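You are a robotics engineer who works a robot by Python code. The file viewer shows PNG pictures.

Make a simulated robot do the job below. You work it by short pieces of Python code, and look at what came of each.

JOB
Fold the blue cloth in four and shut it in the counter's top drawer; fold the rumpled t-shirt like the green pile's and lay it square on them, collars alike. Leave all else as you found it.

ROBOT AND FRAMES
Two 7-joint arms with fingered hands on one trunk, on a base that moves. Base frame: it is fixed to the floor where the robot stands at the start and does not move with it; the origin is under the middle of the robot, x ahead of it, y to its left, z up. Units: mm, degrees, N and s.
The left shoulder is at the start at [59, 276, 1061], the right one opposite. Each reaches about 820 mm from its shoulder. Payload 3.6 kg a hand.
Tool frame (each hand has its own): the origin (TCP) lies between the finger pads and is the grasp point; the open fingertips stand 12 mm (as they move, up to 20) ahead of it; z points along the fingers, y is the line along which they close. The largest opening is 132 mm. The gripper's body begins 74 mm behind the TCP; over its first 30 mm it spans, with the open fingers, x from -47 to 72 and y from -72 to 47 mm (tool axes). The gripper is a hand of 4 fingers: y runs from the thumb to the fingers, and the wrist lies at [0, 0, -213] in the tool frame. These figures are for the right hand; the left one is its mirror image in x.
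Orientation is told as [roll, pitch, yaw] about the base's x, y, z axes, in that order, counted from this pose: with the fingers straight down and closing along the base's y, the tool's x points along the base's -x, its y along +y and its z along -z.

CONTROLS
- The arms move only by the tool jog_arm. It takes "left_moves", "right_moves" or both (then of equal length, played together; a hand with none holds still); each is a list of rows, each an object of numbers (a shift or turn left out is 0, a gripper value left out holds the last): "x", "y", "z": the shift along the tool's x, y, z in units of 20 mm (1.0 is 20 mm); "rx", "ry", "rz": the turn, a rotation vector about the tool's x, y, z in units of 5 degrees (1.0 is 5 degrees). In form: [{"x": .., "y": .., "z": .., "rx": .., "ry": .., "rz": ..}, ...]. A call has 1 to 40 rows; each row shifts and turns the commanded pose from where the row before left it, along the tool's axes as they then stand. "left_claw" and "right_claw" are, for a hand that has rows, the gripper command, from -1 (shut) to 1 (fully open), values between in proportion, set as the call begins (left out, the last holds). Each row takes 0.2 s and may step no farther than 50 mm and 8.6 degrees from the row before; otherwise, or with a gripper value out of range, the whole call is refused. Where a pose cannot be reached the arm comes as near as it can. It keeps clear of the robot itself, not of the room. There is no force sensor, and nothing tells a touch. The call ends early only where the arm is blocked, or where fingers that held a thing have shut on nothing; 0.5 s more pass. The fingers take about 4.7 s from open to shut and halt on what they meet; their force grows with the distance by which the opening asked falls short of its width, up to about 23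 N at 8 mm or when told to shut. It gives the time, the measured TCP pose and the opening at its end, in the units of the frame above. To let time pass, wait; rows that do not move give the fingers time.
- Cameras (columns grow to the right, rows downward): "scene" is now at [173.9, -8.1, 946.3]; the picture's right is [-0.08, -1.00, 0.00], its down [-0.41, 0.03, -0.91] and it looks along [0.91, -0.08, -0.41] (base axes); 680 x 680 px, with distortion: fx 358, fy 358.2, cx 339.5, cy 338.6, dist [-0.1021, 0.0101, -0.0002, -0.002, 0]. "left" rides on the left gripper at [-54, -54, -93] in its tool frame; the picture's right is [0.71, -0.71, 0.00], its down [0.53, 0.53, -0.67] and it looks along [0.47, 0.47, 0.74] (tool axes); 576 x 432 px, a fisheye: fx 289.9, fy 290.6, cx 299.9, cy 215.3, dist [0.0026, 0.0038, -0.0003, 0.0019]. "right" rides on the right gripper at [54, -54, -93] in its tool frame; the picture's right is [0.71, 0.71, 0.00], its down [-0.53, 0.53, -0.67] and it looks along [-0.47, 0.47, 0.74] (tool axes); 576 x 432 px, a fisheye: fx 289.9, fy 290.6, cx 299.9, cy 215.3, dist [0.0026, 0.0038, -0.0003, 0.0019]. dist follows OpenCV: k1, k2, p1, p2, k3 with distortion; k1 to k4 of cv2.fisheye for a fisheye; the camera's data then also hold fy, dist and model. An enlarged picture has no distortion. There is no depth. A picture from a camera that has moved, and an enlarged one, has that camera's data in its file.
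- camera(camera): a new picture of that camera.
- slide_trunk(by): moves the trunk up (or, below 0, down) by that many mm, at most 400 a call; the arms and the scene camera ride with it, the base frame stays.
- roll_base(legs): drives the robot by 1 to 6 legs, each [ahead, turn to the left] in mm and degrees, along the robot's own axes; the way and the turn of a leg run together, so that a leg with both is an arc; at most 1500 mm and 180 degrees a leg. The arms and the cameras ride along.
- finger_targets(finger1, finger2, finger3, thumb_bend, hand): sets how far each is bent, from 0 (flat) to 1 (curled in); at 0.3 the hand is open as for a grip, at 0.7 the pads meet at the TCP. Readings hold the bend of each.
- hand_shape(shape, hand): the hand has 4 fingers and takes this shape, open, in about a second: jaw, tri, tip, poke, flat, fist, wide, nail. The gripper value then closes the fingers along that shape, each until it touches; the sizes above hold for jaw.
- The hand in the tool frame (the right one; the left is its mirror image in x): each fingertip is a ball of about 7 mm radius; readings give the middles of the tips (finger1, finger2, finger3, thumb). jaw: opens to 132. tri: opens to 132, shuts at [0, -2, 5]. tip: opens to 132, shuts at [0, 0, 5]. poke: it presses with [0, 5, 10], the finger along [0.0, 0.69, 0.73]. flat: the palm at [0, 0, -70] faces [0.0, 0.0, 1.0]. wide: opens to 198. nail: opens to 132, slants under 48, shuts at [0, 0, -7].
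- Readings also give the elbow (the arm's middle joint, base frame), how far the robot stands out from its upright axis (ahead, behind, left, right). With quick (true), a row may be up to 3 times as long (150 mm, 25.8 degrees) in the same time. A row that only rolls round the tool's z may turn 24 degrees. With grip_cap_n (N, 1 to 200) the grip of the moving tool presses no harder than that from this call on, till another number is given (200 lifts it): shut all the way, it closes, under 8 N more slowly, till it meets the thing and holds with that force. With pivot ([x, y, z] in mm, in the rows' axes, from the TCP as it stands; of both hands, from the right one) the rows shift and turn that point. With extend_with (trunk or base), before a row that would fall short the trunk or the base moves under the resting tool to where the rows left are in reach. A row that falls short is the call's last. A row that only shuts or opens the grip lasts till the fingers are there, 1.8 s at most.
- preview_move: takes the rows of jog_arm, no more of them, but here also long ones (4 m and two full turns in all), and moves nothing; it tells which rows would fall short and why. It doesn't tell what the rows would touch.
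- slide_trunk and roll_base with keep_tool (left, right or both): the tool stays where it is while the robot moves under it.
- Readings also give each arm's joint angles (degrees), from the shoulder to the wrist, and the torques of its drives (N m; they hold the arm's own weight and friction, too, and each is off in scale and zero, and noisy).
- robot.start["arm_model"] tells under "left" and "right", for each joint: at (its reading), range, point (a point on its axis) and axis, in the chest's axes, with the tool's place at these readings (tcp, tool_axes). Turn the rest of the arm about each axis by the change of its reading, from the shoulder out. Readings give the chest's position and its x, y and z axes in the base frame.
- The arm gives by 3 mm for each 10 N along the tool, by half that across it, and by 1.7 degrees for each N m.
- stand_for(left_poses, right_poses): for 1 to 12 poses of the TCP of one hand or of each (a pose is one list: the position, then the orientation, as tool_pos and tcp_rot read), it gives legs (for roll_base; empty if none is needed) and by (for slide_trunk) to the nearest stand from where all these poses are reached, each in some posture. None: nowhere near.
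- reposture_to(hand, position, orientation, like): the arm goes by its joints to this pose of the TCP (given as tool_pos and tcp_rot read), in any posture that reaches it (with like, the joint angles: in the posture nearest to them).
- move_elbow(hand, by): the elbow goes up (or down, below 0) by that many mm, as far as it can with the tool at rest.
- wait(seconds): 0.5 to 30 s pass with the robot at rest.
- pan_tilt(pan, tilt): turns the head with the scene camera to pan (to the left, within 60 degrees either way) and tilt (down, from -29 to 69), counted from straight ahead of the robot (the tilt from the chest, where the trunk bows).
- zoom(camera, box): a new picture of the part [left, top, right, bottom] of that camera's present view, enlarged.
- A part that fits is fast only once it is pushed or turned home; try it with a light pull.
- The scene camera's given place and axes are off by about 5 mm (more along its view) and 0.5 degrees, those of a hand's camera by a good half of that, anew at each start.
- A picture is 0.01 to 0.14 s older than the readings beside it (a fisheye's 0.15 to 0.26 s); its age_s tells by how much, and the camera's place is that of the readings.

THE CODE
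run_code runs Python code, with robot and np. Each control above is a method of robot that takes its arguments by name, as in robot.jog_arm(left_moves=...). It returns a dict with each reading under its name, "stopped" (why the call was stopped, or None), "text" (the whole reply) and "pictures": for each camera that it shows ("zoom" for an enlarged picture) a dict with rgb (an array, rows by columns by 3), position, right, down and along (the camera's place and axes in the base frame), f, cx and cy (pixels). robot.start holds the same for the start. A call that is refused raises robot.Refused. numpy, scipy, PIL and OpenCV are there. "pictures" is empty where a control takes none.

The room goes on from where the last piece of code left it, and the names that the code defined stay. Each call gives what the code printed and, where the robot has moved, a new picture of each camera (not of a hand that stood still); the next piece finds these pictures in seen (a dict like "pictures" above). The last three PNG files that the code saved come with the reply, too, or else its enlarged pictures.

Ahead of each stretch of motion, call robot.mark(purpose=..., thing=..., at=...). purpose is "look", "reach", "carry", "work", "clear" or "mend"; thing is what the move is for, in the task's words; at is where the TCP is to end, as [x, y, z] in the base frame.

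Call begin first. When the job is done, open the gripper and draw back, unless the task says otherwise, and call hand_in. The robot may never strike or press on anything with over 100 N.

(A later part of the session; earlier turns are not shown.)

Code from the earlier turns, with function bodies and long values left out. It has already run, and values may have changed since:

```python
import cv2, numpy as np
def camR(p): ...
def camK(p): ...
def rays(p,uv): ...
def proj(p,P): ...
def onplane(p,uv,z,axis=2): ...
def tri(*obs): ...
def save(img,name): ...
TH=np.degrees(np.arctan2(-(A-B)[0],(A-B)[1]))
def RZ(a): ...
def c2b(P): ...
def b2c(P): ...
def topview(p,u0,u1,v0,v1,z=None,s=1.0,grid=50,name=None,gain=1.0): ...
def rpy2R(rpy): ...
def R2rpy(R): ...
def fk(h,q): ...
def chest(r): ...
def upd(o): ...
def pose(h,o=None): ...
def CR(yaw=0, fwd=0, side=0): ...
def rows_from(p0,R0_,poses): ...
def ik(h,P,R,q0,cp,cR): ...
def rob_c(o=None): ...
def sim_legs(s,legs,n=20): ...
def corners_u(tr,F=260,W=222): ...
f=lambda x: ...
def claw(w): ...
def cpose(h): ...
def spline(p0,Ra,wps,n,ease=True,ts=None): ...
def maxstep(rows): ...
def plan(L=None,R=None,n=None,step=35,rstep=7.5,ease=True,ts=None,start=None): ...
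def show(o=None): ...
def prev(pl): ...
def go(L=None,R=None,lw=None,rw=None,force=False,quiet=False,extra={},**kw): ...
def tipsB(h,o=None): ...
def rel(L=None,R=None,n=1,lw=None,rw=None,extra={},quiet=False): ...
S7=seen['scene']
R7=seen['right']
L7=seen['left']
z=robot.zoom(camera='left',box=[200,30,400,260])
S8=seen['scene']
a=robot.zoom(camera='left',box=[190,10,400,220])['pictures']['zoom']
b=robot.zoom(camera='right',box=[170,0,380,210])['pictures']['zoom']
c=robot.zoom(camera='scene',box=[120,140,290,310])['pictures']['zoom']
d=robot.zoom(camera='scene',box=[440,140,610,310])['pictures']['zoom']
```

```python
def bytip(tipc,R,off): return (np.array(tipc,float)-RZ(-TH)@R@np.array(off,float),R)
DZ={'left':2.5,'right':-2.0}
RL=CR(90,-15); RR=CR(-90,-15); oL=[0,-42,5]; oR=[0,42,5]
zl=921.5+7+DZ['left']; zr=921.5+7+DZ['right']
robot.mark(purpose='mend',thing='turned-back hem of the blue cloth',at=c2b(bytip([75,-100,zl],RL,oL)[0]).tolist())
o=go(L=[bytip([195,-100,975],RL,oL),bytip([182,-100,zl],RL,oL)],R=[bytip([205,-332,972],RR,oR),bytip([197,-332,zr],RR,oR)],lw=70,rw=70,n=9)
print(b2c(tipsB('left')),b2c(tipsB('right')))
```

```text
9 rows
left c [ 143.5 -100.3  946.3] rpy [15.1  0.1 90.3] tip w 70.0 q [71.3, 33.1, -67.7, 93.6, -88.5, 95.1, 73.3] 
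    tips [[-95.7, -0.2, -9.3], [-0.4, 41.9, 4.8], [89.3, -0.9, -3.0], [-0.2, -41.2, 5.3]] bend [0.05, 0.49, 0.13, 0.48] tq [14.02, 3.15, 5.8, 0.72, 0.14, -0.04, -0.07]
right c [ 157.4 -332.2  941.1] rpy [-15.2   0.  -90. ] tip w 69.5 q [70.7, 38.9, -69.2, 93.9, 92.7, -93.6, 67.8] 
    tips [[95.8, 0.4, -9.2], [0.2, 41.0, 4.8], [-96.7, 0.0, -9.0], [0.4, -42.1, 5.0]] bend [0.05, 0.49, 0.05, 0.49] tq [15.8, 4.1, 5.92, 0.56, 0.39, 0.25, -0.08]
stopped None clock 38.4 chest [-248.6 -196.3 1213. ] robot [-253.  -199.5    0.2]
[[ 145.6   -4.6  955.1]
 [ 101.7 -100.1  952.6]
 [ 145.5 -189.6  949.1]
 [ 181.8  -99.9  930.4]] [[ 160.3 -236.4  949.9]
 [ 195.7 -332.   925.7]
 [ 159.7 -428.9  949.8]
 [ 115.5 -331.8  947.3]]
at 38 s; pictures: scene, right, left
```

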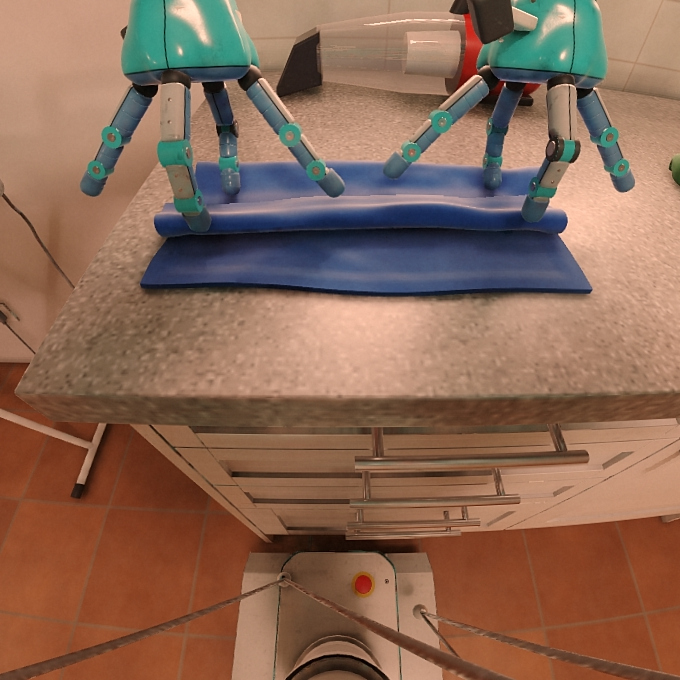

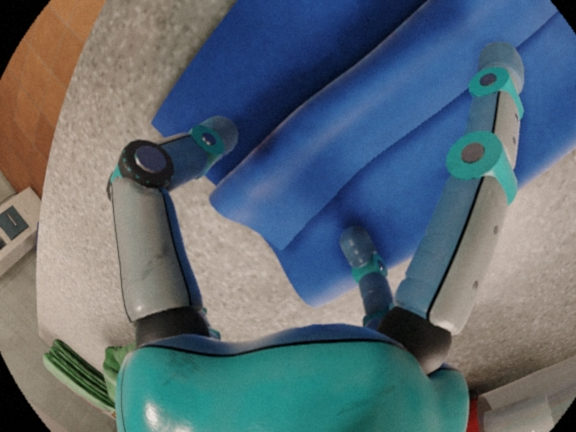

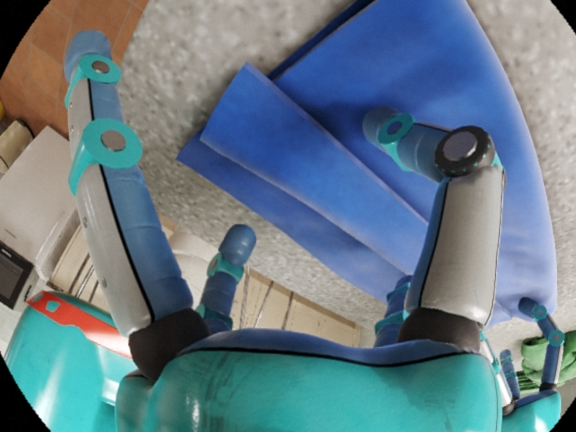

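```python
o=go(L=[bytip([112,-100,zl+1],RL,oL)],R=[bytip([118,-332,zr+1],RR,oR)],n=10)
```

```text
10 rows
left c [ 72.8 -99.6 948.1] rpy [15.   0.1 89.9] tip w 70.0 q [68.6, 36.2, -68.2, 110.5, -89.1, 93.8, 85.9] 
    tips [[-95.7, -0.2, -9.3], [-0.4, 41.9, 4.8], [89.3, -0.9, -3.0], [0.1, -41.8, 5.5]] bend [0.05, 0.49, 0.13, 0.48] tq [12.55, 3.01, 5.31, 0.34, 0.17, -0.04, -0.13]
right c [  79.3 -332.2  943.1] rpy [-15.2   0.  -90.1] tip w 69.5 q [68.2, 43.6, -70.1, 113.0, 92.3, -91.3, 81.8] 
    tips [[95.8, 0.4, -9.2], [0.2, 41.0, 4.8], [-96.7, 0.0, -9.0], [0.4, -42.1, 5.0]] bend [0.05, 0.49, 0.05, 0.49] tq [14.35, 3.42, 6.19, 0.88, 0.55, 0.12, -0.12]
stopped None clock 40.9 chest [-248.6 -196.4 1212.6] robot [-253.  -199.5    0.2]
at 41 s; pictures: scene, right, left
```

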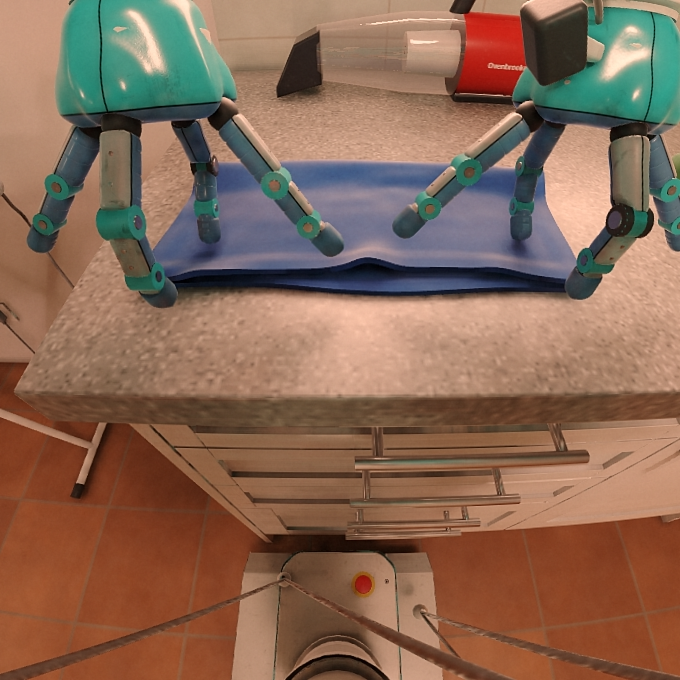

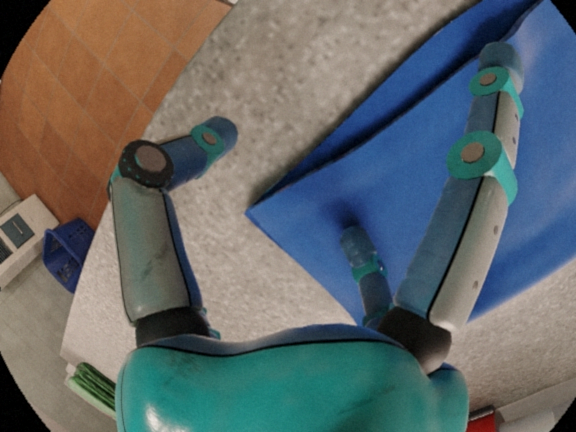

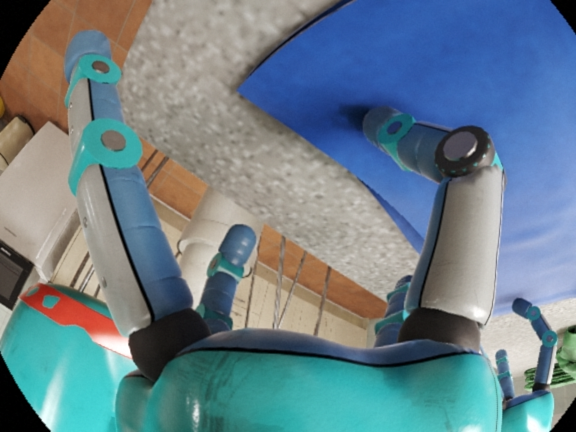

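```python
robot.mark(purpose='reach',thing='left end of the halved blue cloth',at=c2b([150,-78,927]).tolist())
o=go(L=[([78,-98,980],CR(82,-12)),([120,-85,990],CR(35,-5,-4)),([150,-76,962],CR(0,0,-7))],
     R=[([82,-340,985],CR(-90,-12)),([95,-450,1060],CR(-80,0)),([100,-560,1080],CR(-70,10))],lw=46,n=17)
```

```text
17 rows
left c [150.1 -75.9 962.6] rpy [-6.6  0.  -0.1] tip w 45.4 q [68.9, 44.5, -65.8, 111.2, -98.9, 86.0, -11.9] 
    tips [[-92.7, 0.4, -6.1], [-0.3, 29.4, 4.8], [95.9, 0.3, -8.0], [-1.0, -28.8, 4.5]] bend [0.08, 0.56, 0.05, 0.56] tq [12.36, 3.72, 5.41, 0.15, -0.08, -0.23, -0.01]
right c [  99.2 -559.2 1081.1] rpy [  9.6  -3.7 -70.1] tip w 69.5 q [60.6, 97.3, -48.4, 133.2, 96.7, -82.3, 33.4] 
    tips [[95.8, 0.4, -9.2], [0.2, 41.0, 4.8], [-96.7, 0.0, -9.0], [0.4, -42.1, 5.0]] bend [0.05, 0.49, 0.05, 0.49] tq [8.89, 4.95, 5.45, -1.33, 0.21, 0.23, -0.12]
stopped None clock 44.8 chest [-248.8 -196.3 1212.6] robot [-253.  -199.5    0.2]
at 45 s; pictures: scene, right, left
```

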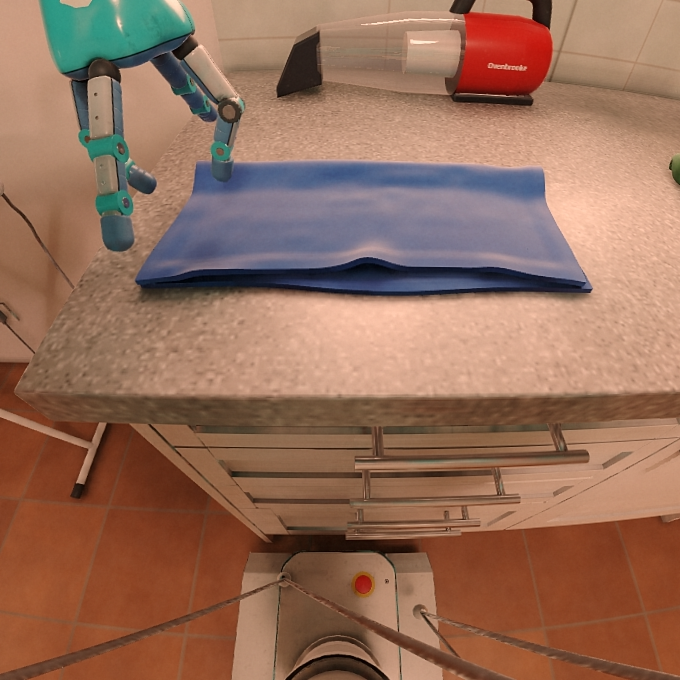

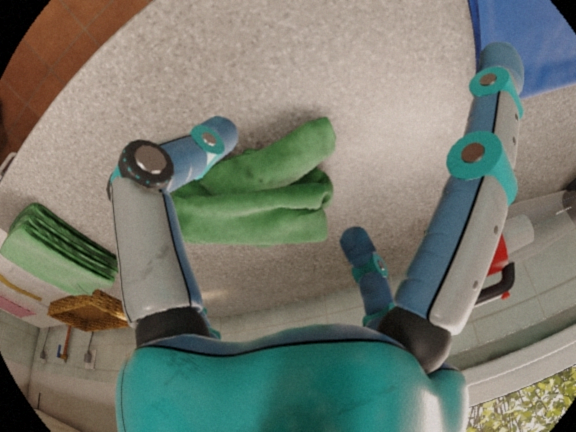

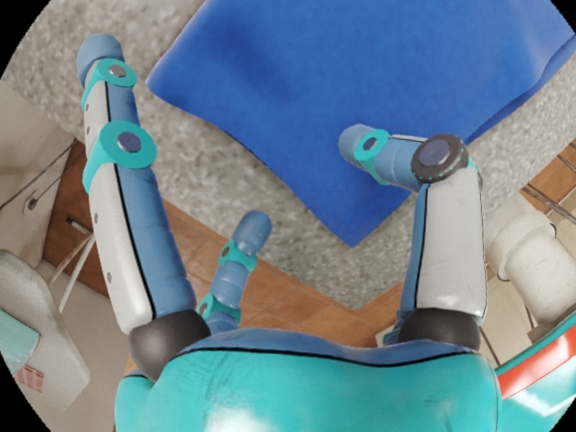

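```python
S9=seen['scene']; L9=seen['left']
print(b2c(onplane(L9,[(353,246),(300,198),(250,150),(220,128),(147,85)],920)))
print(b2c(tri((L9,(353,246)),(S9,(136,279)))[0]))
print(b2c(onplane(S9,[(136,279),(587,279),(592,290),(197,162),(544,169)],918)))
save(topview(L9,40,280,-200,20,z=919,s=3,grid=20),'c.png')
```

```text
[[ 73.5 -56.9 920. ]
 [128.7 -60.5 920. ]
 [169.9 -64.6 920. ]
 [189.7 -64.  920. ]
 [234.  -58.6 920. ]]
[ 75.  -58.5 920.9]
[[  77.8  -57.3  918. ]
 [  80.2 -369.   918. ]
 [  69.2 -367.8  918. ]
 [ 248.2  -54.3  918. ]
 [ 242.8 -400.3  918. ]]
at 45 s; pictures: c.png
```

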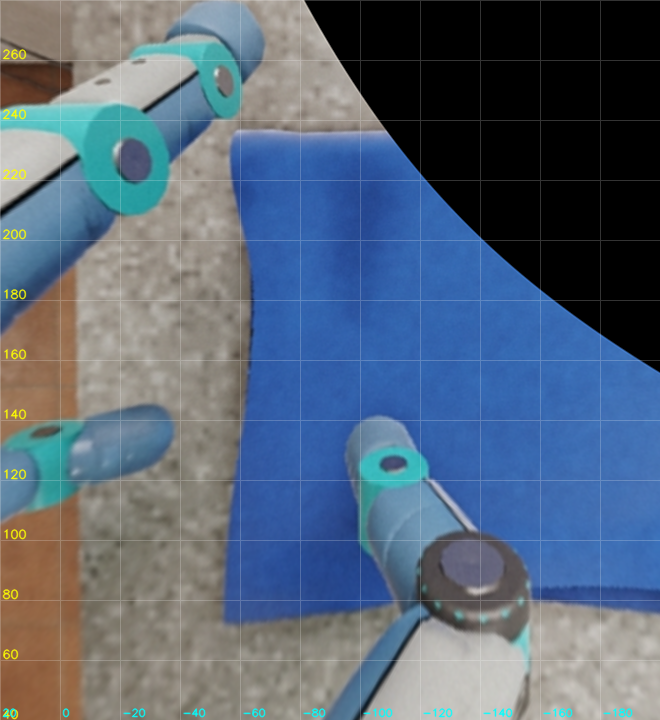

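```python
o=go(L=[([147,-80,940],CR(0,0,-7)),([147,-80,926],None)],n=5)
za=robot.zoom(camera='scene',box=[110,150,260,300])['pictures']['zoom']
o=go(L=[([147,-92,926],CR(0,0,-13))],lw=12,n=7,ease=False)
zb=robot.zoom(camera='left',box=[170,90,400,320])['pictures']['zoom']
```

```text
5 rows
left c [146.3 -79.8 927.8] rpy [-7.  -0.1 -0. ] tip w 46.4 q [65.7, 42.9, -68.2, 110.2, -103.3, 83.0, -12.0] 
    tips [[-92.7, 0.4, -6.1], [-0.3, 29.3, 4.1], [95.9, 0.3, -8.0], [-1.0, -28.8, 4.5]] bend [0.08, 0.57, 0.05, 0.56] tq [11.65, 2.25, 4.26, 0.28, 0.08, -0.41, -0.14]
right c [  98.7 -559.1 1081.4] rpy [  9.6  -3.7 -70.1] tip w 69.5 q [60.7, 97.3, -48.5, 133.2, 96.7, -82.4, 33.5] 
    tips [[95.8, 0.4, -9.2], [0.2, 41.0, 4.8], [-96.7, 0.0, -9.0], [0.4, -42.1, 5.0]] bend [0.05, 0.49, 0.05, 0.49] tq [8.16, 5.3, 5.12, -1.47, 0.12, 0.34, -0.15]
stopped None clock 46.1 chest [-249.3 -196.5 1212.5] robot [-253.  -199.5    0.2]
7 rows
left c [147.5 -92.4 924.7] rpy [-13.3  -0.1   0.2] tip w 16.7 q [62.8, 43.7, -66.3, 110.4, -103.4, 77.9, -13.8] 
    tips [[-82.9, -0.4, 0.2], [0.2, 8.8, 2.2], [81.1, 0.2, 1.2], [0.9, -10.4, 2.7]] bend [0.18, 0.7, 0.22, 0.66] tq [12.54, 3.0, 4.86, 0.15, -0.04, -0.25, -0.09]
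right c [  99.1 -559.1 1081.2] rpy [  9.6  -3.7 -70.1] tip w 69.5 q [60.7, 97.3, -48.5, 133.2, 96.7, -82.4, 33.5] 
    tips [[95.8, 0.4, -9.2], [0.2, 41.0, 4.8], [-96.7, 0.0, -9.0], [0.4, -42.1, 5.0]] bend [0.05, 0.49, 0.05, 0.49] tq [8.44, 5.34, 5.3, -1.44, 0.18, 0.3, -0.19]
stopped None clock 48.0 chest [-248.9 -196.6 1212.4] robot [-253.  -199.5    0.2]
at 48 s; pictures: scene, left, 075_zoom.png, 078_zoom.png
```

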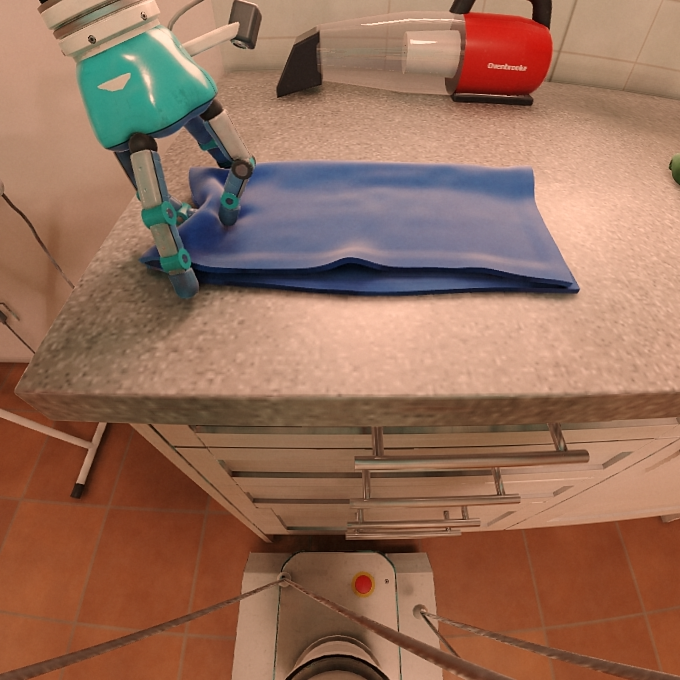

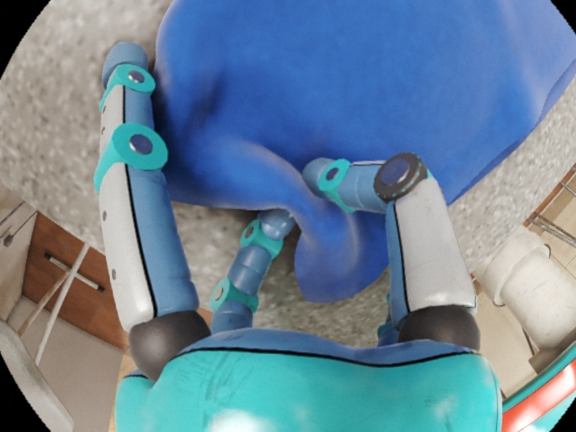

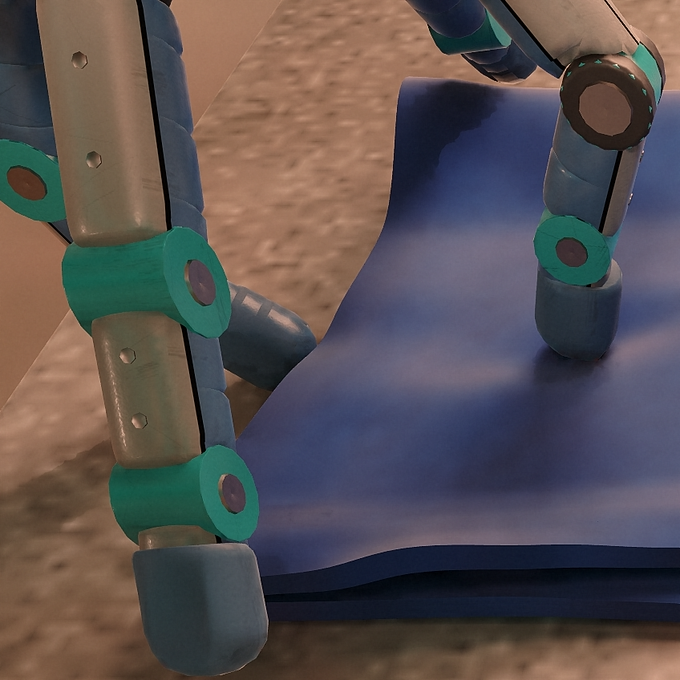

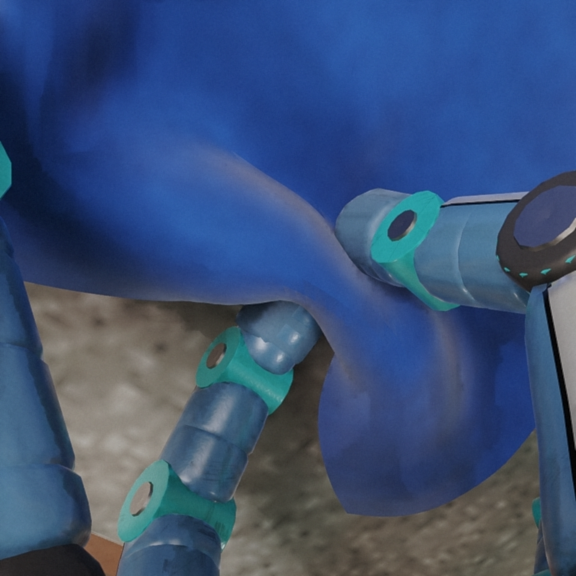

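```python
o=upd(robot.finger_targets(finger1=0.0,finger2=0.85,finger3=0.0,thumb_bend=0.85,hand='left')); show(o)
robot.mark(purpose='work',thing='blue cloth, second fold',at=c2b([150,-318,945]).tolist())
o=go(L=[([147,-100,955],CR(0,0,-12)),([148,-150,1000],CR(0,0,-5))],n=7)
```

```text
left c [147.2 -93.  925.3] rpy [-13.3  -0.2   0.1] fingers w 72.2 q [62.9, 43.7, -66.3, 110.6, -103.4, 77.8, -13.7] 
    tips [[-86.3, 0.2, -2.3], [-0.3, 13.6, 3.1], [98.3, -0.2, -10.7], [1.0, -5.6, 2.8]] bend [0.14, 0.67, 0.02, 0.68] tq [11.28, 3.94, 3.68, -0.07, -0.17, 0.23, -0.11]
right c [  99.  -559.3 1081.2] rpy [  9.6  -3.7 -70.1] tip w 69.5 q [60.6, 97.3, -48.5, 133.2, 96.7, -82.4, 33.5] 
    tips [[95.8, 0.4, -9.2], [0.2, 41.0, 4.8], [-96.7, 0.0, -9.0], [0.4, -42.1, 5.0]] bend [0.05, 0.49, 0.05, 0.49] tq [8.36, 5.56, 5.32, -1.8, 0.2, 0.28, -0.12]
stopped None clock 49.5 chest [-249.  -196.8 1212.4] robot [-253.  -199.5    0.2]
7 rows
left c [ 148.6 -149.8  998.8] rpy [-4.9  0.   0.3] fingers w 84.4 q [77.3, 32.2, -65.9, 103.7, -96.3, 90.7, -5.0] 
    tips [[-98.6, 0.3, -11.9], [0.3, 18.3, 0.7], [98.3, -0.2, -10.7], [0.1, -1.2, 0.8]] bend [0.0, 0.65, 0.02, 0.72] tq [13.92, 3.62, 5.75, -0.17, -0.08, -0.17, -0.12]
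right c [  99.3 -559.1 1081.2] rpy [  9.6  -3.7 -70.1] tip w 69.5 q [60.7, 97.3, -48.5, 133.2, 96.7, -82.4, 33.5] 
    tips [[95.8, 0.4, -9.2], [0.2, 41.0, 4.8], [-96.7, 0.0, -9.0], [0.4, -42.1, 5.0]] bend [0.05, 0.49, 0.05, 0.49] tq [8.34, 5.22, 5.39, -1.89, 0.15, 0.36, -0.19]
stopped None clock 51.3 chest [-248.7 -196.4 1212.3] robot [-253.  -199.5    0.2]
at 51 s; pictures: scene, left
```

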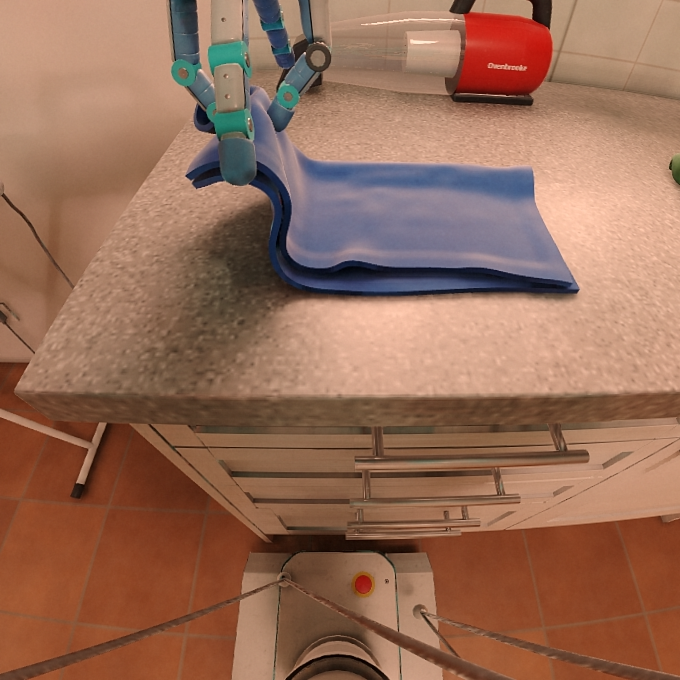

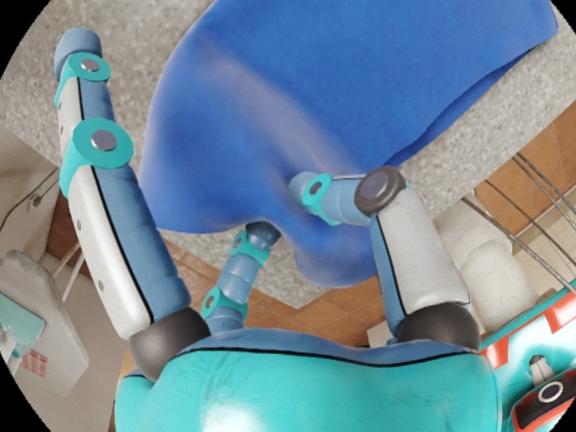

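```python
print(b2c(onplane(seen['scene'],[(579,291),(574,281)],915)))
o=go(L=[([150,-215,1012],CR(0,0,0)),([151,-280,992],CR(0,0,3)),([152,-312,962],CR(0,0,3))],n=10)
```

```text
[[  71.1 -360.4  915. ]
 [  81.  -361.   915. ]]
10 rows
left c [ 151.2 -312.   960.7] rpy [ 2.9  0.2 -0. ] fingers w 84.4 q [88.5, -2.3, -73.1, 62.1, -97.7, 90.4, -9.6] 
    tips [[-98.6, 0.3, -11.9], [-0.1, 19.3, 1.3], [98.3, -0.2, -10.7], [0.0, -0.5, 0.9]] bend [0.0, 0.65, 0.02, 0.73] tq [13.23, 4.24, 4.83, -0.33, -0.09, -0.23, -0.13]
right c [  99.3 -559.1 1081.1] rpy [  9.6  -3.7 -70.1] tip w 69.5 q [60.7, 97.3, -48.5, 133.2, 96.7, -82.4, 33.5] 
    tips [[95.8, 0.4, -9.2], [0.2, 41.0, 4.8], [-96.7, 0.0, -9.0], [0.4, -42.1, 5.0]] bend [0.05, 0.49, 0.05, 0.49] tq [8.11, 6.25, 5.45, -1.61, 0.2, 0.32, -0.14]
stopped None clock 53.8 chest [-248.7 -196.5 1212.4] robot [-253.  -199.5    0.2]
at 54 s; pictures: scene, left
```

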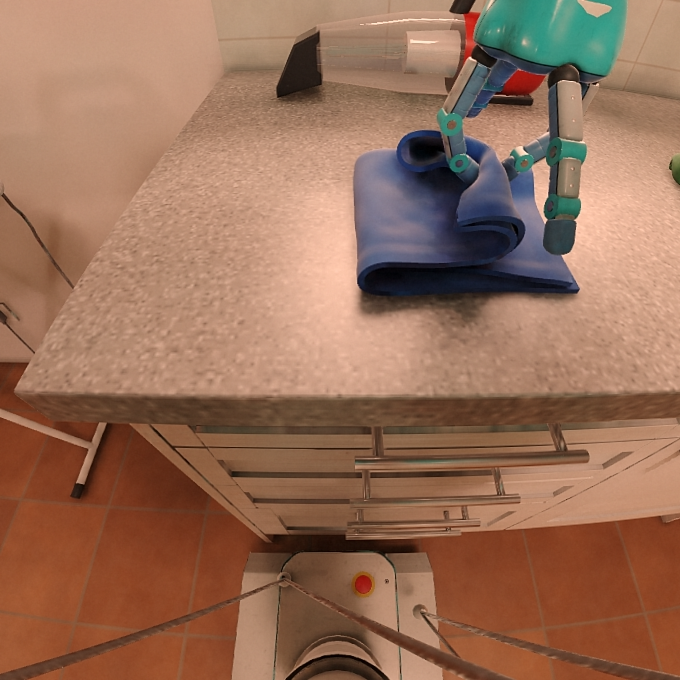

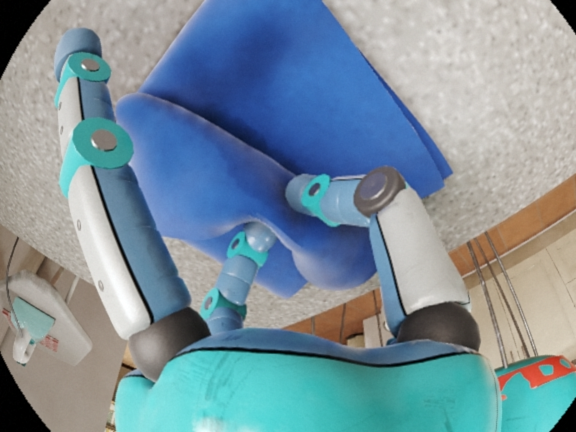

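```python
S10=seen['scene']; L10=seen['left']
z=robot.zoom(camera='scene',box=[340,90,600,350])['pictures']['zoom']
print('right end by hand cam',b2c(onplane(L10,[(452,172),(444,180),(390,90),(330,5)],918)))
print('spine',b2c(onplane(S10,[(357,279),(353,165)],924)))
print('right end scene',b2c(onplane(S10,[(579,291),(574,281),(535,200)],916)))
```

```text
right end by hand cam [[  81.4 -368.7  918. ]
 [  79.4 -361.8  918. ]
 [ 147.  -367.1  918. ]
 [ 195.3 -372.6  918. ]]
spine [[  69.9 -206.7  924. ]
 [ 224.1 -207.8  924. ]]
right end scene [[  70.  -359.4  916. ]
 [  79.9 -359.9  916. ]
 [ 185.1 -369.5  916. ]]
at 54 s; pictures: 087_zoom.png
```

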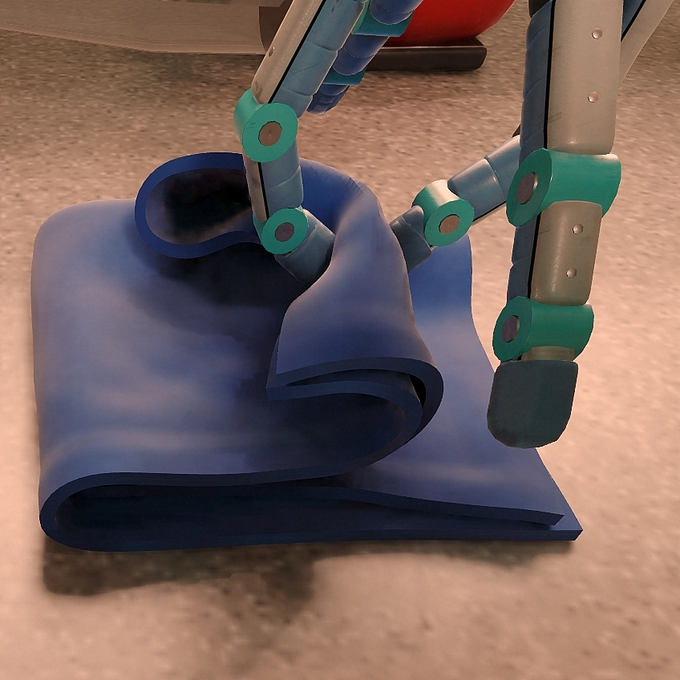

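```python
o=go(L=[([152,-324,946],CR(0,0,0))],n=3,quiet=True)
o=upd(robot.finger_targets(finger2=0.66,thumb_bend=0.2,hand='left')); show(o)
za=robot.zoom(camera='scene',box=[340,90,600,350])['pictures']['zoom']
o=go(L=[([152,-378,944],CR(0,0,-6))],n=7)
zb=robot.zoom(camera='scene',box=[340,90,600,350])['pictures']['zoom']
```

```text
left c [ 151.6 -324.5  946.9] rpy [0.  0.  0.1] fingers w 104.8 q [87.0, -3.4, -73.5, 60.8, -98.9, 86.9, -10.1] 
    tips [[-98.6, 0.3, -11.9], [0.1, 14.5, 4.5], [98.3, -0.2, -10.7], [-1.1, -65.1, 7.1]] bend [0.0, 0.66, 0.02, 0.35] tq [12.83, 3.42, 4.75, -0.11, -0.05, -0.15, -0.08]
right c [  99.2 -559.2 1081.1] rpy [  9.6  -3.7 -70.1] tip w 69.5 q [60.7, 97.3, -48.5, 133.2, 96.7, -82.4, 33.5] 
    tips [[95.8, 0.4, -9.2], [0.2, 41.0, 4.8], [-96.7, 0.0, -9.0], [0.4, -42.1, 5.0]] bend [0.05, 0.49, 0.05, 0.49] tq [8.65, 5.28, 5.68, -1.65, 0.17, 0.37, -0.17]
stopped None clock 56.2 chest [-248.7 -196.5 1212.4] robot [-253.  -199.5    0.2]
NOT MOVED ["left hand would fall short: row 2, 3, 4, 5, 6, 7 (row 2: the arm would meet the robot's body; short by 7.0 mm and 1.0 degrees; no clear posture reaches the last pose from here; it does with the base 100.0 mm ahead and 0.0 to the left and the trunk moved by -300.0; it does with the tool turned by [-15.0, 1.0, 0.0] degrees about the base axes; with extend_with the robot looks for a place from which the rows are in reach)"]
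Traceback (most recent call last):
  File "code29", line 5, in <module>
    o=go(L=[([152,-378,944],CR(0,0,-6))],n=7)
  File "code12", line 46, in go
    if not force and any('short' in x for x in pv): print('NOT MOVED',pv); raise RuntimeError('out of reach')
                                                                           ^^^^^^^^^^^^^^^^^^^^^^^^^^^^^^^^^^
RuntimeError: out of reach
at 56 s; pictures: scene, left, 091_zoom.png
```

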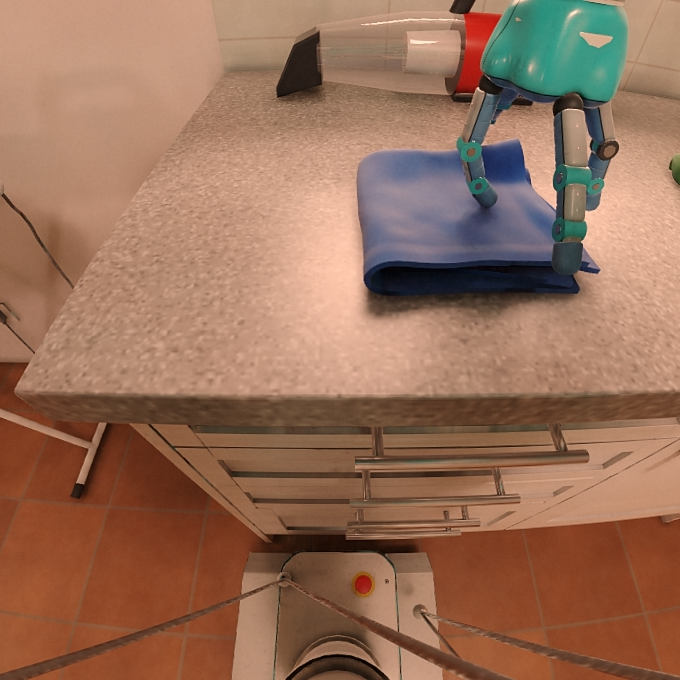

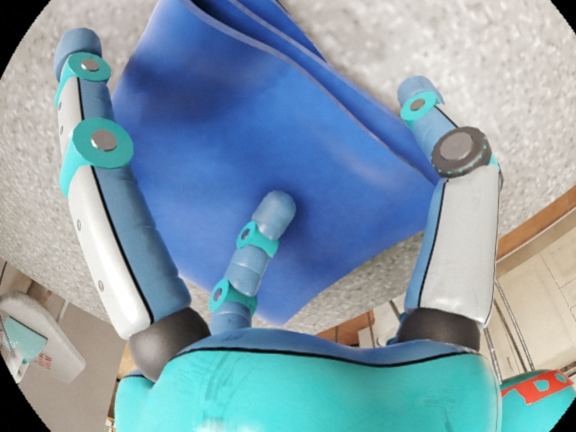

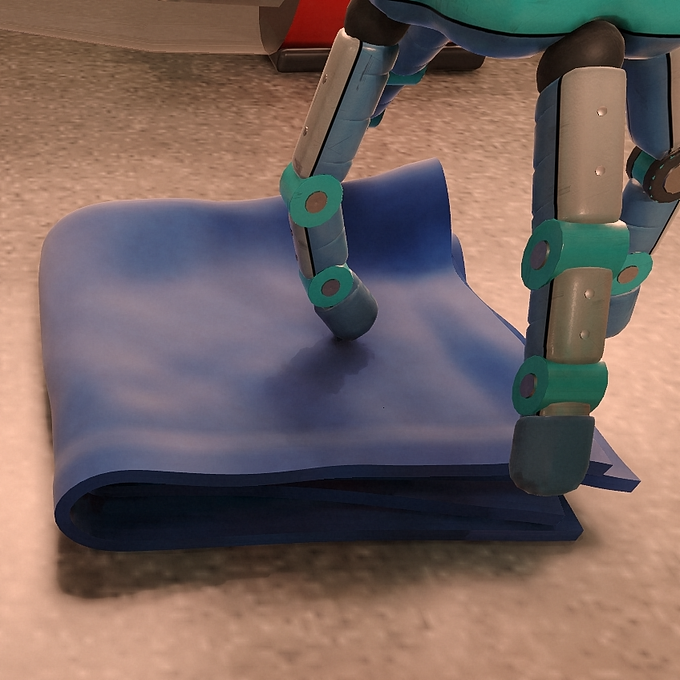

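```python
S11=seen['scene']
print('spine',b2c(onplane(S11,[(363,279),(357,165)],923)),'corner',b2c(onplane(S11,[(579,291),(600,270)],916)))
robot.mark(purpose='reach',thing='spine of the folded blue cloth',at=c2b([150,-235,928]).tolist())
o=go(L=[([152,-312,972],CR(0,0,-2)),([151,-250,976],CR(0,0,-7)),([150,-235,958],CR(0,0,-9))],lw=56,n=8)
du=367.
for yaw in (-45,45,-135,135):
    P=[([-60+du,-345,815],CR(yaw,70)),([10+du,-345,795],CR(yaw,70)),([-130+du,-345,795],CR(yaw,58)),([-290+du,-345,795],CR(yaw,42))]
    p,Q=pose('right')
    ps=[(c2b([-20,-520,1050]),CR(yaw,30))]+[(c2b(a),b) for a,b in P]
    t=robot.preview_move(right_moves=rows_from(p,Q,ps))['text'].split('\n'); print(yaw,[x for x in t if 'fingertips' not in x])
```

```text
spine [[  71.  -210.6  923. ]
 [ 226.4 -211.5  923. ]] corner [[  70.  -359.4  916. ]
 [  92.7 -386.8  916. ]]
8 rows
left c [ 150.6 -234.1  957.8] rpy [-9.  -0.  -0.5] tip w 55.1 q [77.6, 19.3, -70.0, 91.2, -101.0, 83.2, -5.5] 
    tips [[-95.4, 0.2, -8.4], [-0.3, 34.0, 4.6], [95.5, 0.3, -7.5], [-0.1, -35.4, 4.7]] bend [0.06, 0.53, 0.06, 0.53] tq [13.77, 3.2, 5.4, 0.46, 0.05, -0.27, -0.13]
right c [  99.3 -559.2 1081.2] rpy [  9.6  -3.7 -70.1] tip w 69.5 q [60.7, 97.3, -48.4, 133.2, 96.8, -82.4, 33.5] 
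    tips [[95.8, 0.4, -9.2], [0.2, 41.0, 4.8], [-96.7, 0.0, -9.0], [0.4, -42.1, 5.0]] bend [0.05, 0.49, 0.05, 0.49] tq [8.8, 5.56, 5.53, -1.56, 0.17, 0.36, -0.09]
stopped None clock 58.3 chest [-248.7 -196.5 1211.9] robot [-253.  -199.5    0.2]
-45 ['right hand would fall short: row 1, 2 (row 1: joint 4 at its end (1 is at the shoulder); short by 96.0 mm and 24.0 degrees; another posture of the arm reaches the last pose; with extend_with the robot looks for a place from which the rows are in reach)']
45 ['right hand would fall short: row 1, 2 (row 1: joint 4, 6 at its end (1 is at the shoulder); short by 93.0 mm and 82.0 degrees; another posture of the arm reaches the last pose; with extend_with the robot looks for a place from which the rows are in reach)']
-135 ['right hand would fall short: row 1, 2, 3, 4, 5 (row 1: joint 4 at its end (1 is at the shoulder); short by 74.0 mm and 39.0 degrees; another posture of the arm reaches the last pose; with extend_with the robot looks for a place from which the rows are in reach)']
135 ['right hand would fall short: row 1, 2, 3, 4, 5 (row 1: joint 1, 4 at its end (1 is at the shoulder); short by 68.0 mm and 82.0 degrees; another posture of the arm reaches the last pose; with extend_with the robot looks for a place from which the rows are in reach)']
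at 58 s; pictures: scene, left
```

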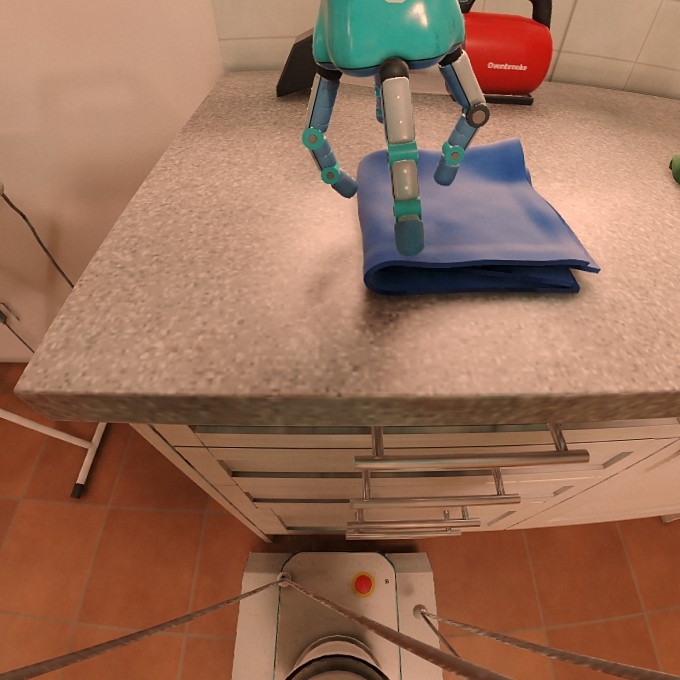

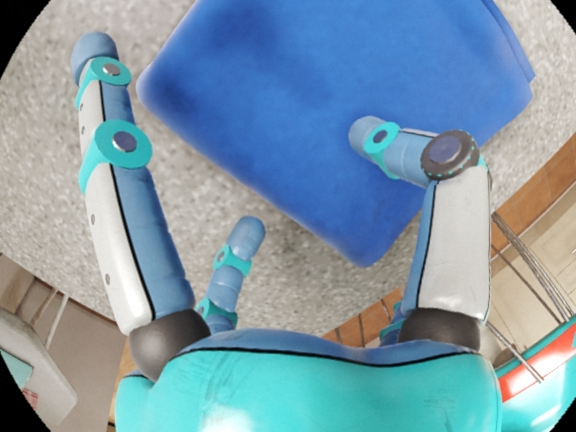

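```python
L12=seen['left']; sp=b2c(onplane(L12,[(140,95),(250,187),(365,265)],924)); print(sp)
vs=sp[1,1]
o=go(L=[([150,vs+11-34,940],CR(0,0,-9)),([150,vs+11-34,928.5],None)],n=4,quiet=True); print(b2c(tipsB('left')),o['left_fingertips'])
o=go(L=[([150,vs+11-34-12,929],CR(0,0,-19))],lw=14,n=8,ease=False,quiet=True)
o=upd(robot.finger_targets(finger1=0.0,finger2=0.85,finger3=0.0,thumb_bend=0.85,hand='left')); show(o)
z=robot.zoom(camera='scene',box=[320,90,580,350])
```

```text
[[ 233.1 -217.   924. ]
 [ 159.5 -211.9  924. ]
 [  61.7 -214.6  924. ]]
[[ 245.7 -233.7  938.4]
 [ 150.5 -202.5  920.4]
 [  54.8 -234.   937.8]
 [ 150.4 -271.1  931.2]] [[-95.4, 0.2, -8.4], [-0.3, 34.0, 4.6], [95.5, 0.3, -7.5], [-0.1, -35.4, 4.7]]
left c [ 150.1 -248.5  929.5] rpy [-19.2  -0.   -0. ] fingers w 83.5 q [70.9, 21.1, -69.7, 93.3, -105.2, 72.8, -7.3] 
    tips [[-97.1, -0.3, -11.8], [-0.1, 16.5, 3.2], [96.7, 0.1, -9.6], [-0.2, -7.5, 3.9]] bend [0.05, 0.65, 0.0, 0.68] tq [11.63, 2.49, 3.38, -0.31, -0.09, 0.43, -0.14]
right c [  98.9 -559.2 1081.2] rpy [  9.6  -3.7 -70.1] tip w 69.5 q [60.7, 97.3, -48.4, 133.2, 96.8, -82.4, 33.5] 
    tips [[95.8, 0.4, -9.2], [0.2, 41.0, 4.8], [-96.7, 0.0, -9.0], [0.4, -42.1, 5.0]] bend [0.05, 0.49, 0.05, 0.49] tq [8.49, 5.87, 5.41, -1.87, 0.19, 0.23, -0.12]
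stopped None clock 62.8 chest [-249.1 -196.6 1212. ] robot [-253.  -199.5    0.2]
at 63 s; pictures: scene, left, 106_zoom.png
```

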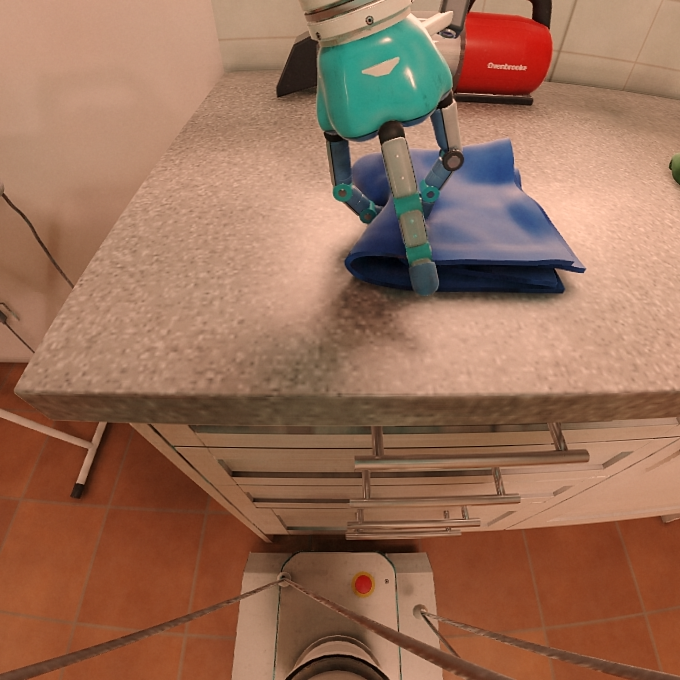

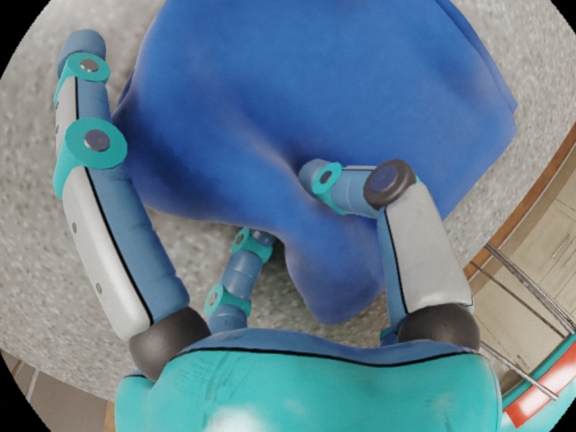

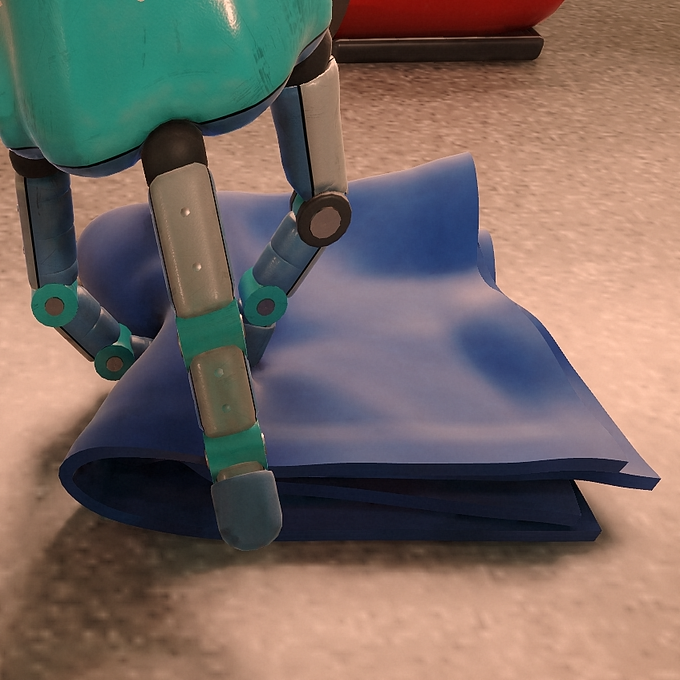

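```python
robot.mark(purpose='carry',thing='folded blue cloth',at=c2b([-120,-170,780]).tolist())
o=go(L=[([150,-256,975],CR(0,0,-19)),([150,-270,1040],CR(0,0,-17)),([150,-262,1115],CR(0,0,-15))],n=11)
for du in (367.,400):
  for yaw in (-45,45,-135):
    P=[([-70+du,-345,825],CR(yaw,68)),([12+du,-345,795],CR(yaw,68)),([-130+du,-345,795],CR(yaw,58)),([-290+du,-345,795],CR(yaw,42))]
    p,Q=pose('right')
    ps=[(c2b([170,-480,960]),CR(yaw,35))]+[(c2b(a),b) for a,b in P]
    t=robot.preview_move(right_moves=rows_from(p,Q,ps))['text'].split('\n'); print(du,yaw,[x for x in t if 'fingertips' not in x])
```

```text
11 rows
left c [ 150.1 -261.5 1112.4] rpy [-14.9   0.    0.2] fingers w 83.0 q [90.7, 20.6, -58.0, 89.5, -88.3, 90.0, -3.2] 
    tips [[-97.1, -0.3, -11.8], [-0.5, 22.0, 1.9], [100.2, -0.5, -13.1], [-0.6, -1.9, 2.5]] bend [0.05, 0.62, 0.0, 0.71] tq [13.06, 3.69, 5.56, -0.48, -0.05, -0.46, -0.18]
right c [  99.3 -559.2 1081.1] rpy [  9.6  -3.7 -70.1] tip w 69.5 q [60.7, 97.3, -48.4, 133.2, 96.8, -82.4, 33.5] 
    tips [[95.8, 0.4, -9.2], [0.2, 41.0, 4.8], [-96.7, 0.0, -9.0], [0.4, -42.1, 5.0]] bend [0.05, 0.49, 0.05, 0.49] tq [8.43, 5.68, 5.68, -1.82, 0.19, 0.31, -0.17]
stopped None clock 66.1 chest [-248.7 -196.5 1211.9] robot [-253.  -199.5    0.2]
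367.0 -45 ['every row is in reach']
367.0 45 ['every row is in reach']
367.0 -135 ['every row is in reach']
400 -45 ['every row is in reach']
400 45 ['every row is in reach']
400 -135 ['every row is in reach']
at 66 s; pictures: scene, left
```

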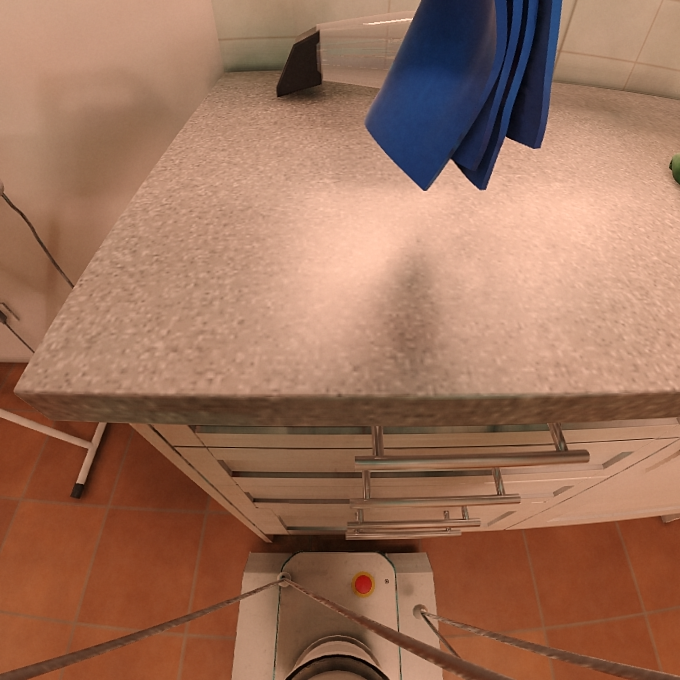

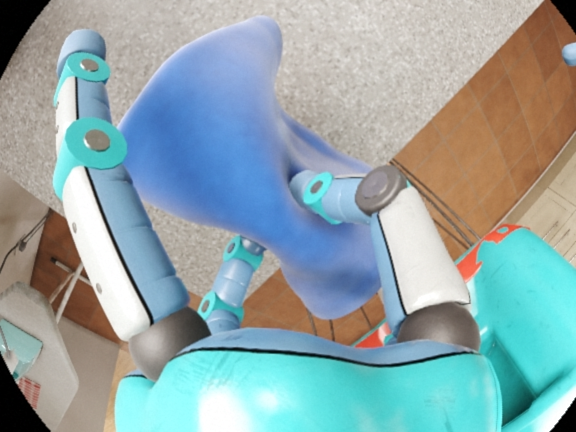

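```python
robot.mark(purpose='reach',thing="top drawer's handle",at=c2b([15,-330,795]).tolist())
r=upd(robot.roll_base(legs=[[-372,0]])); print(r['stopped'],rob_c())
r=upd(robot.hand_shape(shape='jaw',hand='right')); show(r)
```

```text
None [-622.6 -195.9   -0. ]
left c [-222.2 -262.  1112.1] rpy [-14.9   0.    0.2] fingers w 83.0 q [90.7, 20.6, -58.0, 89.5, -88.4, 90.0, -3.2] 
    tips [[-97.1, -0.3, -11.8], [-0.5, 22.0, 1.9], [100.2, -0.5, -13.1], [-0.6, -1.9, 2.5]] bend [0.05, 0.62, 0.0, 0.71] tq [14.4, 4.09, 5.93, -0.43, 0.04, -0.32, -0.14]
right c [-272.7 -559.9 1081.3] rpy [  9.6  -3.7 -70.1] jaw w 131.6 q [60.7, 97.3, -48.4, 133.2, 96.8, -82.4, 33.5] 
    tips [[72.9, 0.6, 4.6], [0.0, 72.1, 5.6], [-74.3, 0.2, 5.7], [-0.2, -70.8, 6.3]] bend [0.29, 0.3, 0.29, 0.31] tq [8.3, 5.49, 5.09, -1.42, 0.16, 0.27, -0.12]
stopped None clock 70.1 chest [-620.7 -197.  1212. ] robot [-622.4 -195.9   -0. ]
at 70 s; pictures: scene, right, left
```

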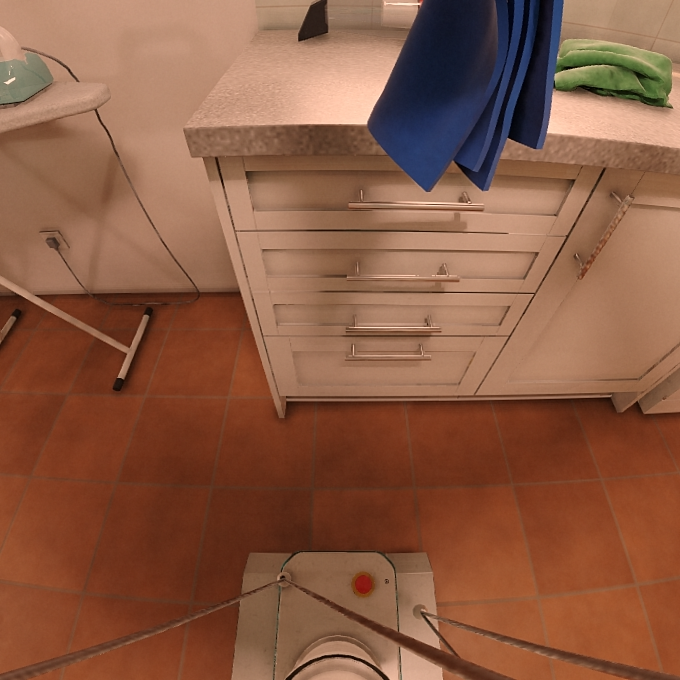

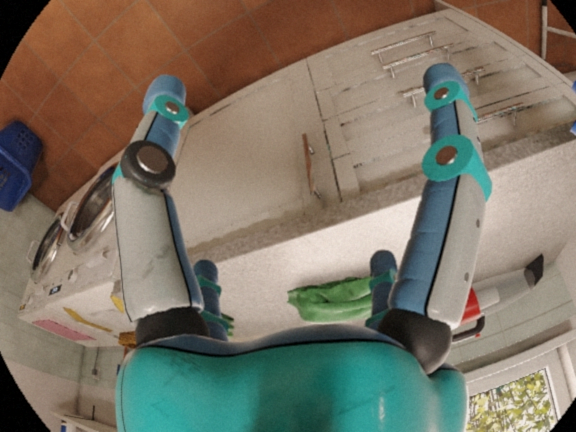

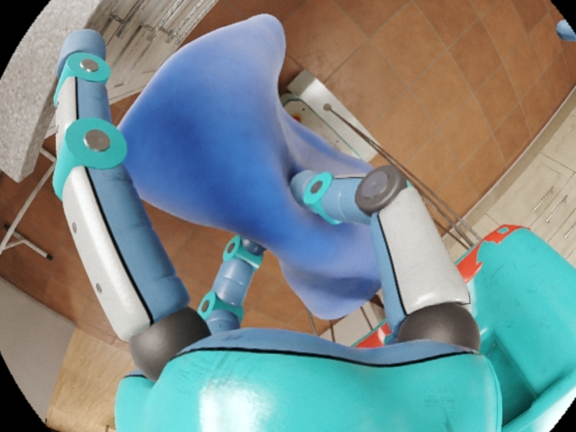

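```python
S13=seen['scene']
hl=tri((S11,(355,463)),(S13,(347,205))); hr=tri((S11,(588,456)),(S13,(484,207))); print(b2c(hl[0]),hl[1],b2c(hr[0]),hr[1])
print('edge',b2c(onplane(S13,[(184,127),(360,125),(640,141)],910)))
H=(b2c(hl[0])+b2c(hr[0]))/2; print(H)
RH=CR(-45,68); zt=RZ(-TH)@RH[:,2]
pre=np.array([H[0],-322,H[2]])-55*zt
o=go(L=[([-190,-200,1112],CR(0,0,-15)),([-160,-150,1105],CR(0,0,-17)),([-150,-135,1100],CR(0,0,-18))],
     R=[([-200,-470,950],CR(-55,35)),([-110,-350,845],CR(-45,62)),(pre,RH)],rw=56,n=16)
```

```text
[  -2.6 -207.4  793.8] [1.0, 1.0] [  -1.7 -408.4  793.8] [1.0, 1.0]
edge [[  -9.1   -4.2  910. ]
 [ -14.3 -220.3  910. ]
 [  -6.5 -594.6  910. ]]
[  -2.2 -307.9  793.8]
16 rows
left c [-149.9 -134.9 1100.2] rpy [-17.9   0.    0.1] fingers w 82.8 q [81.1, 38.1, -54.0, 91.1, -85.7, 89.8, -21.3] 
    tips [[-97.1, -0.3, -11.8], [-0.9, 23.1, 2.5], [100.2, -0.5, -13.1], [0.4, -0.7, 1.2]] bend [0.05, 0.61, 0.0, 0.72] tq [15.32, 3.93, 5.72, -0.54, 0.09, -0.34, -0.1]
right c [ -53.1 -322.1  814. ] rpy [ 59.9 -40.9 -69.4] jaw w 56.2 q [45.8, 26.2, -80.3, 82.2, -22.7, -64.8, 58.6] 
    tips [[33.3, 0.5, 4.8], [-0.3, 34.1, 5.3], [-34.3, 0.1, 5.0], [-1.0, -35.0, 5.1]] bend [0.53, 0.53, 0.53, 0.53] tq [13.52, 1.74, 4.92, 2.28, -0.19, 0.14, -0.1]
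stopped None clock 74.5 chest [-620.4 -197.  1211.7] robot [-622.4 -195.9   -0. ]
at 75 s; pictures: scene, right, left
```

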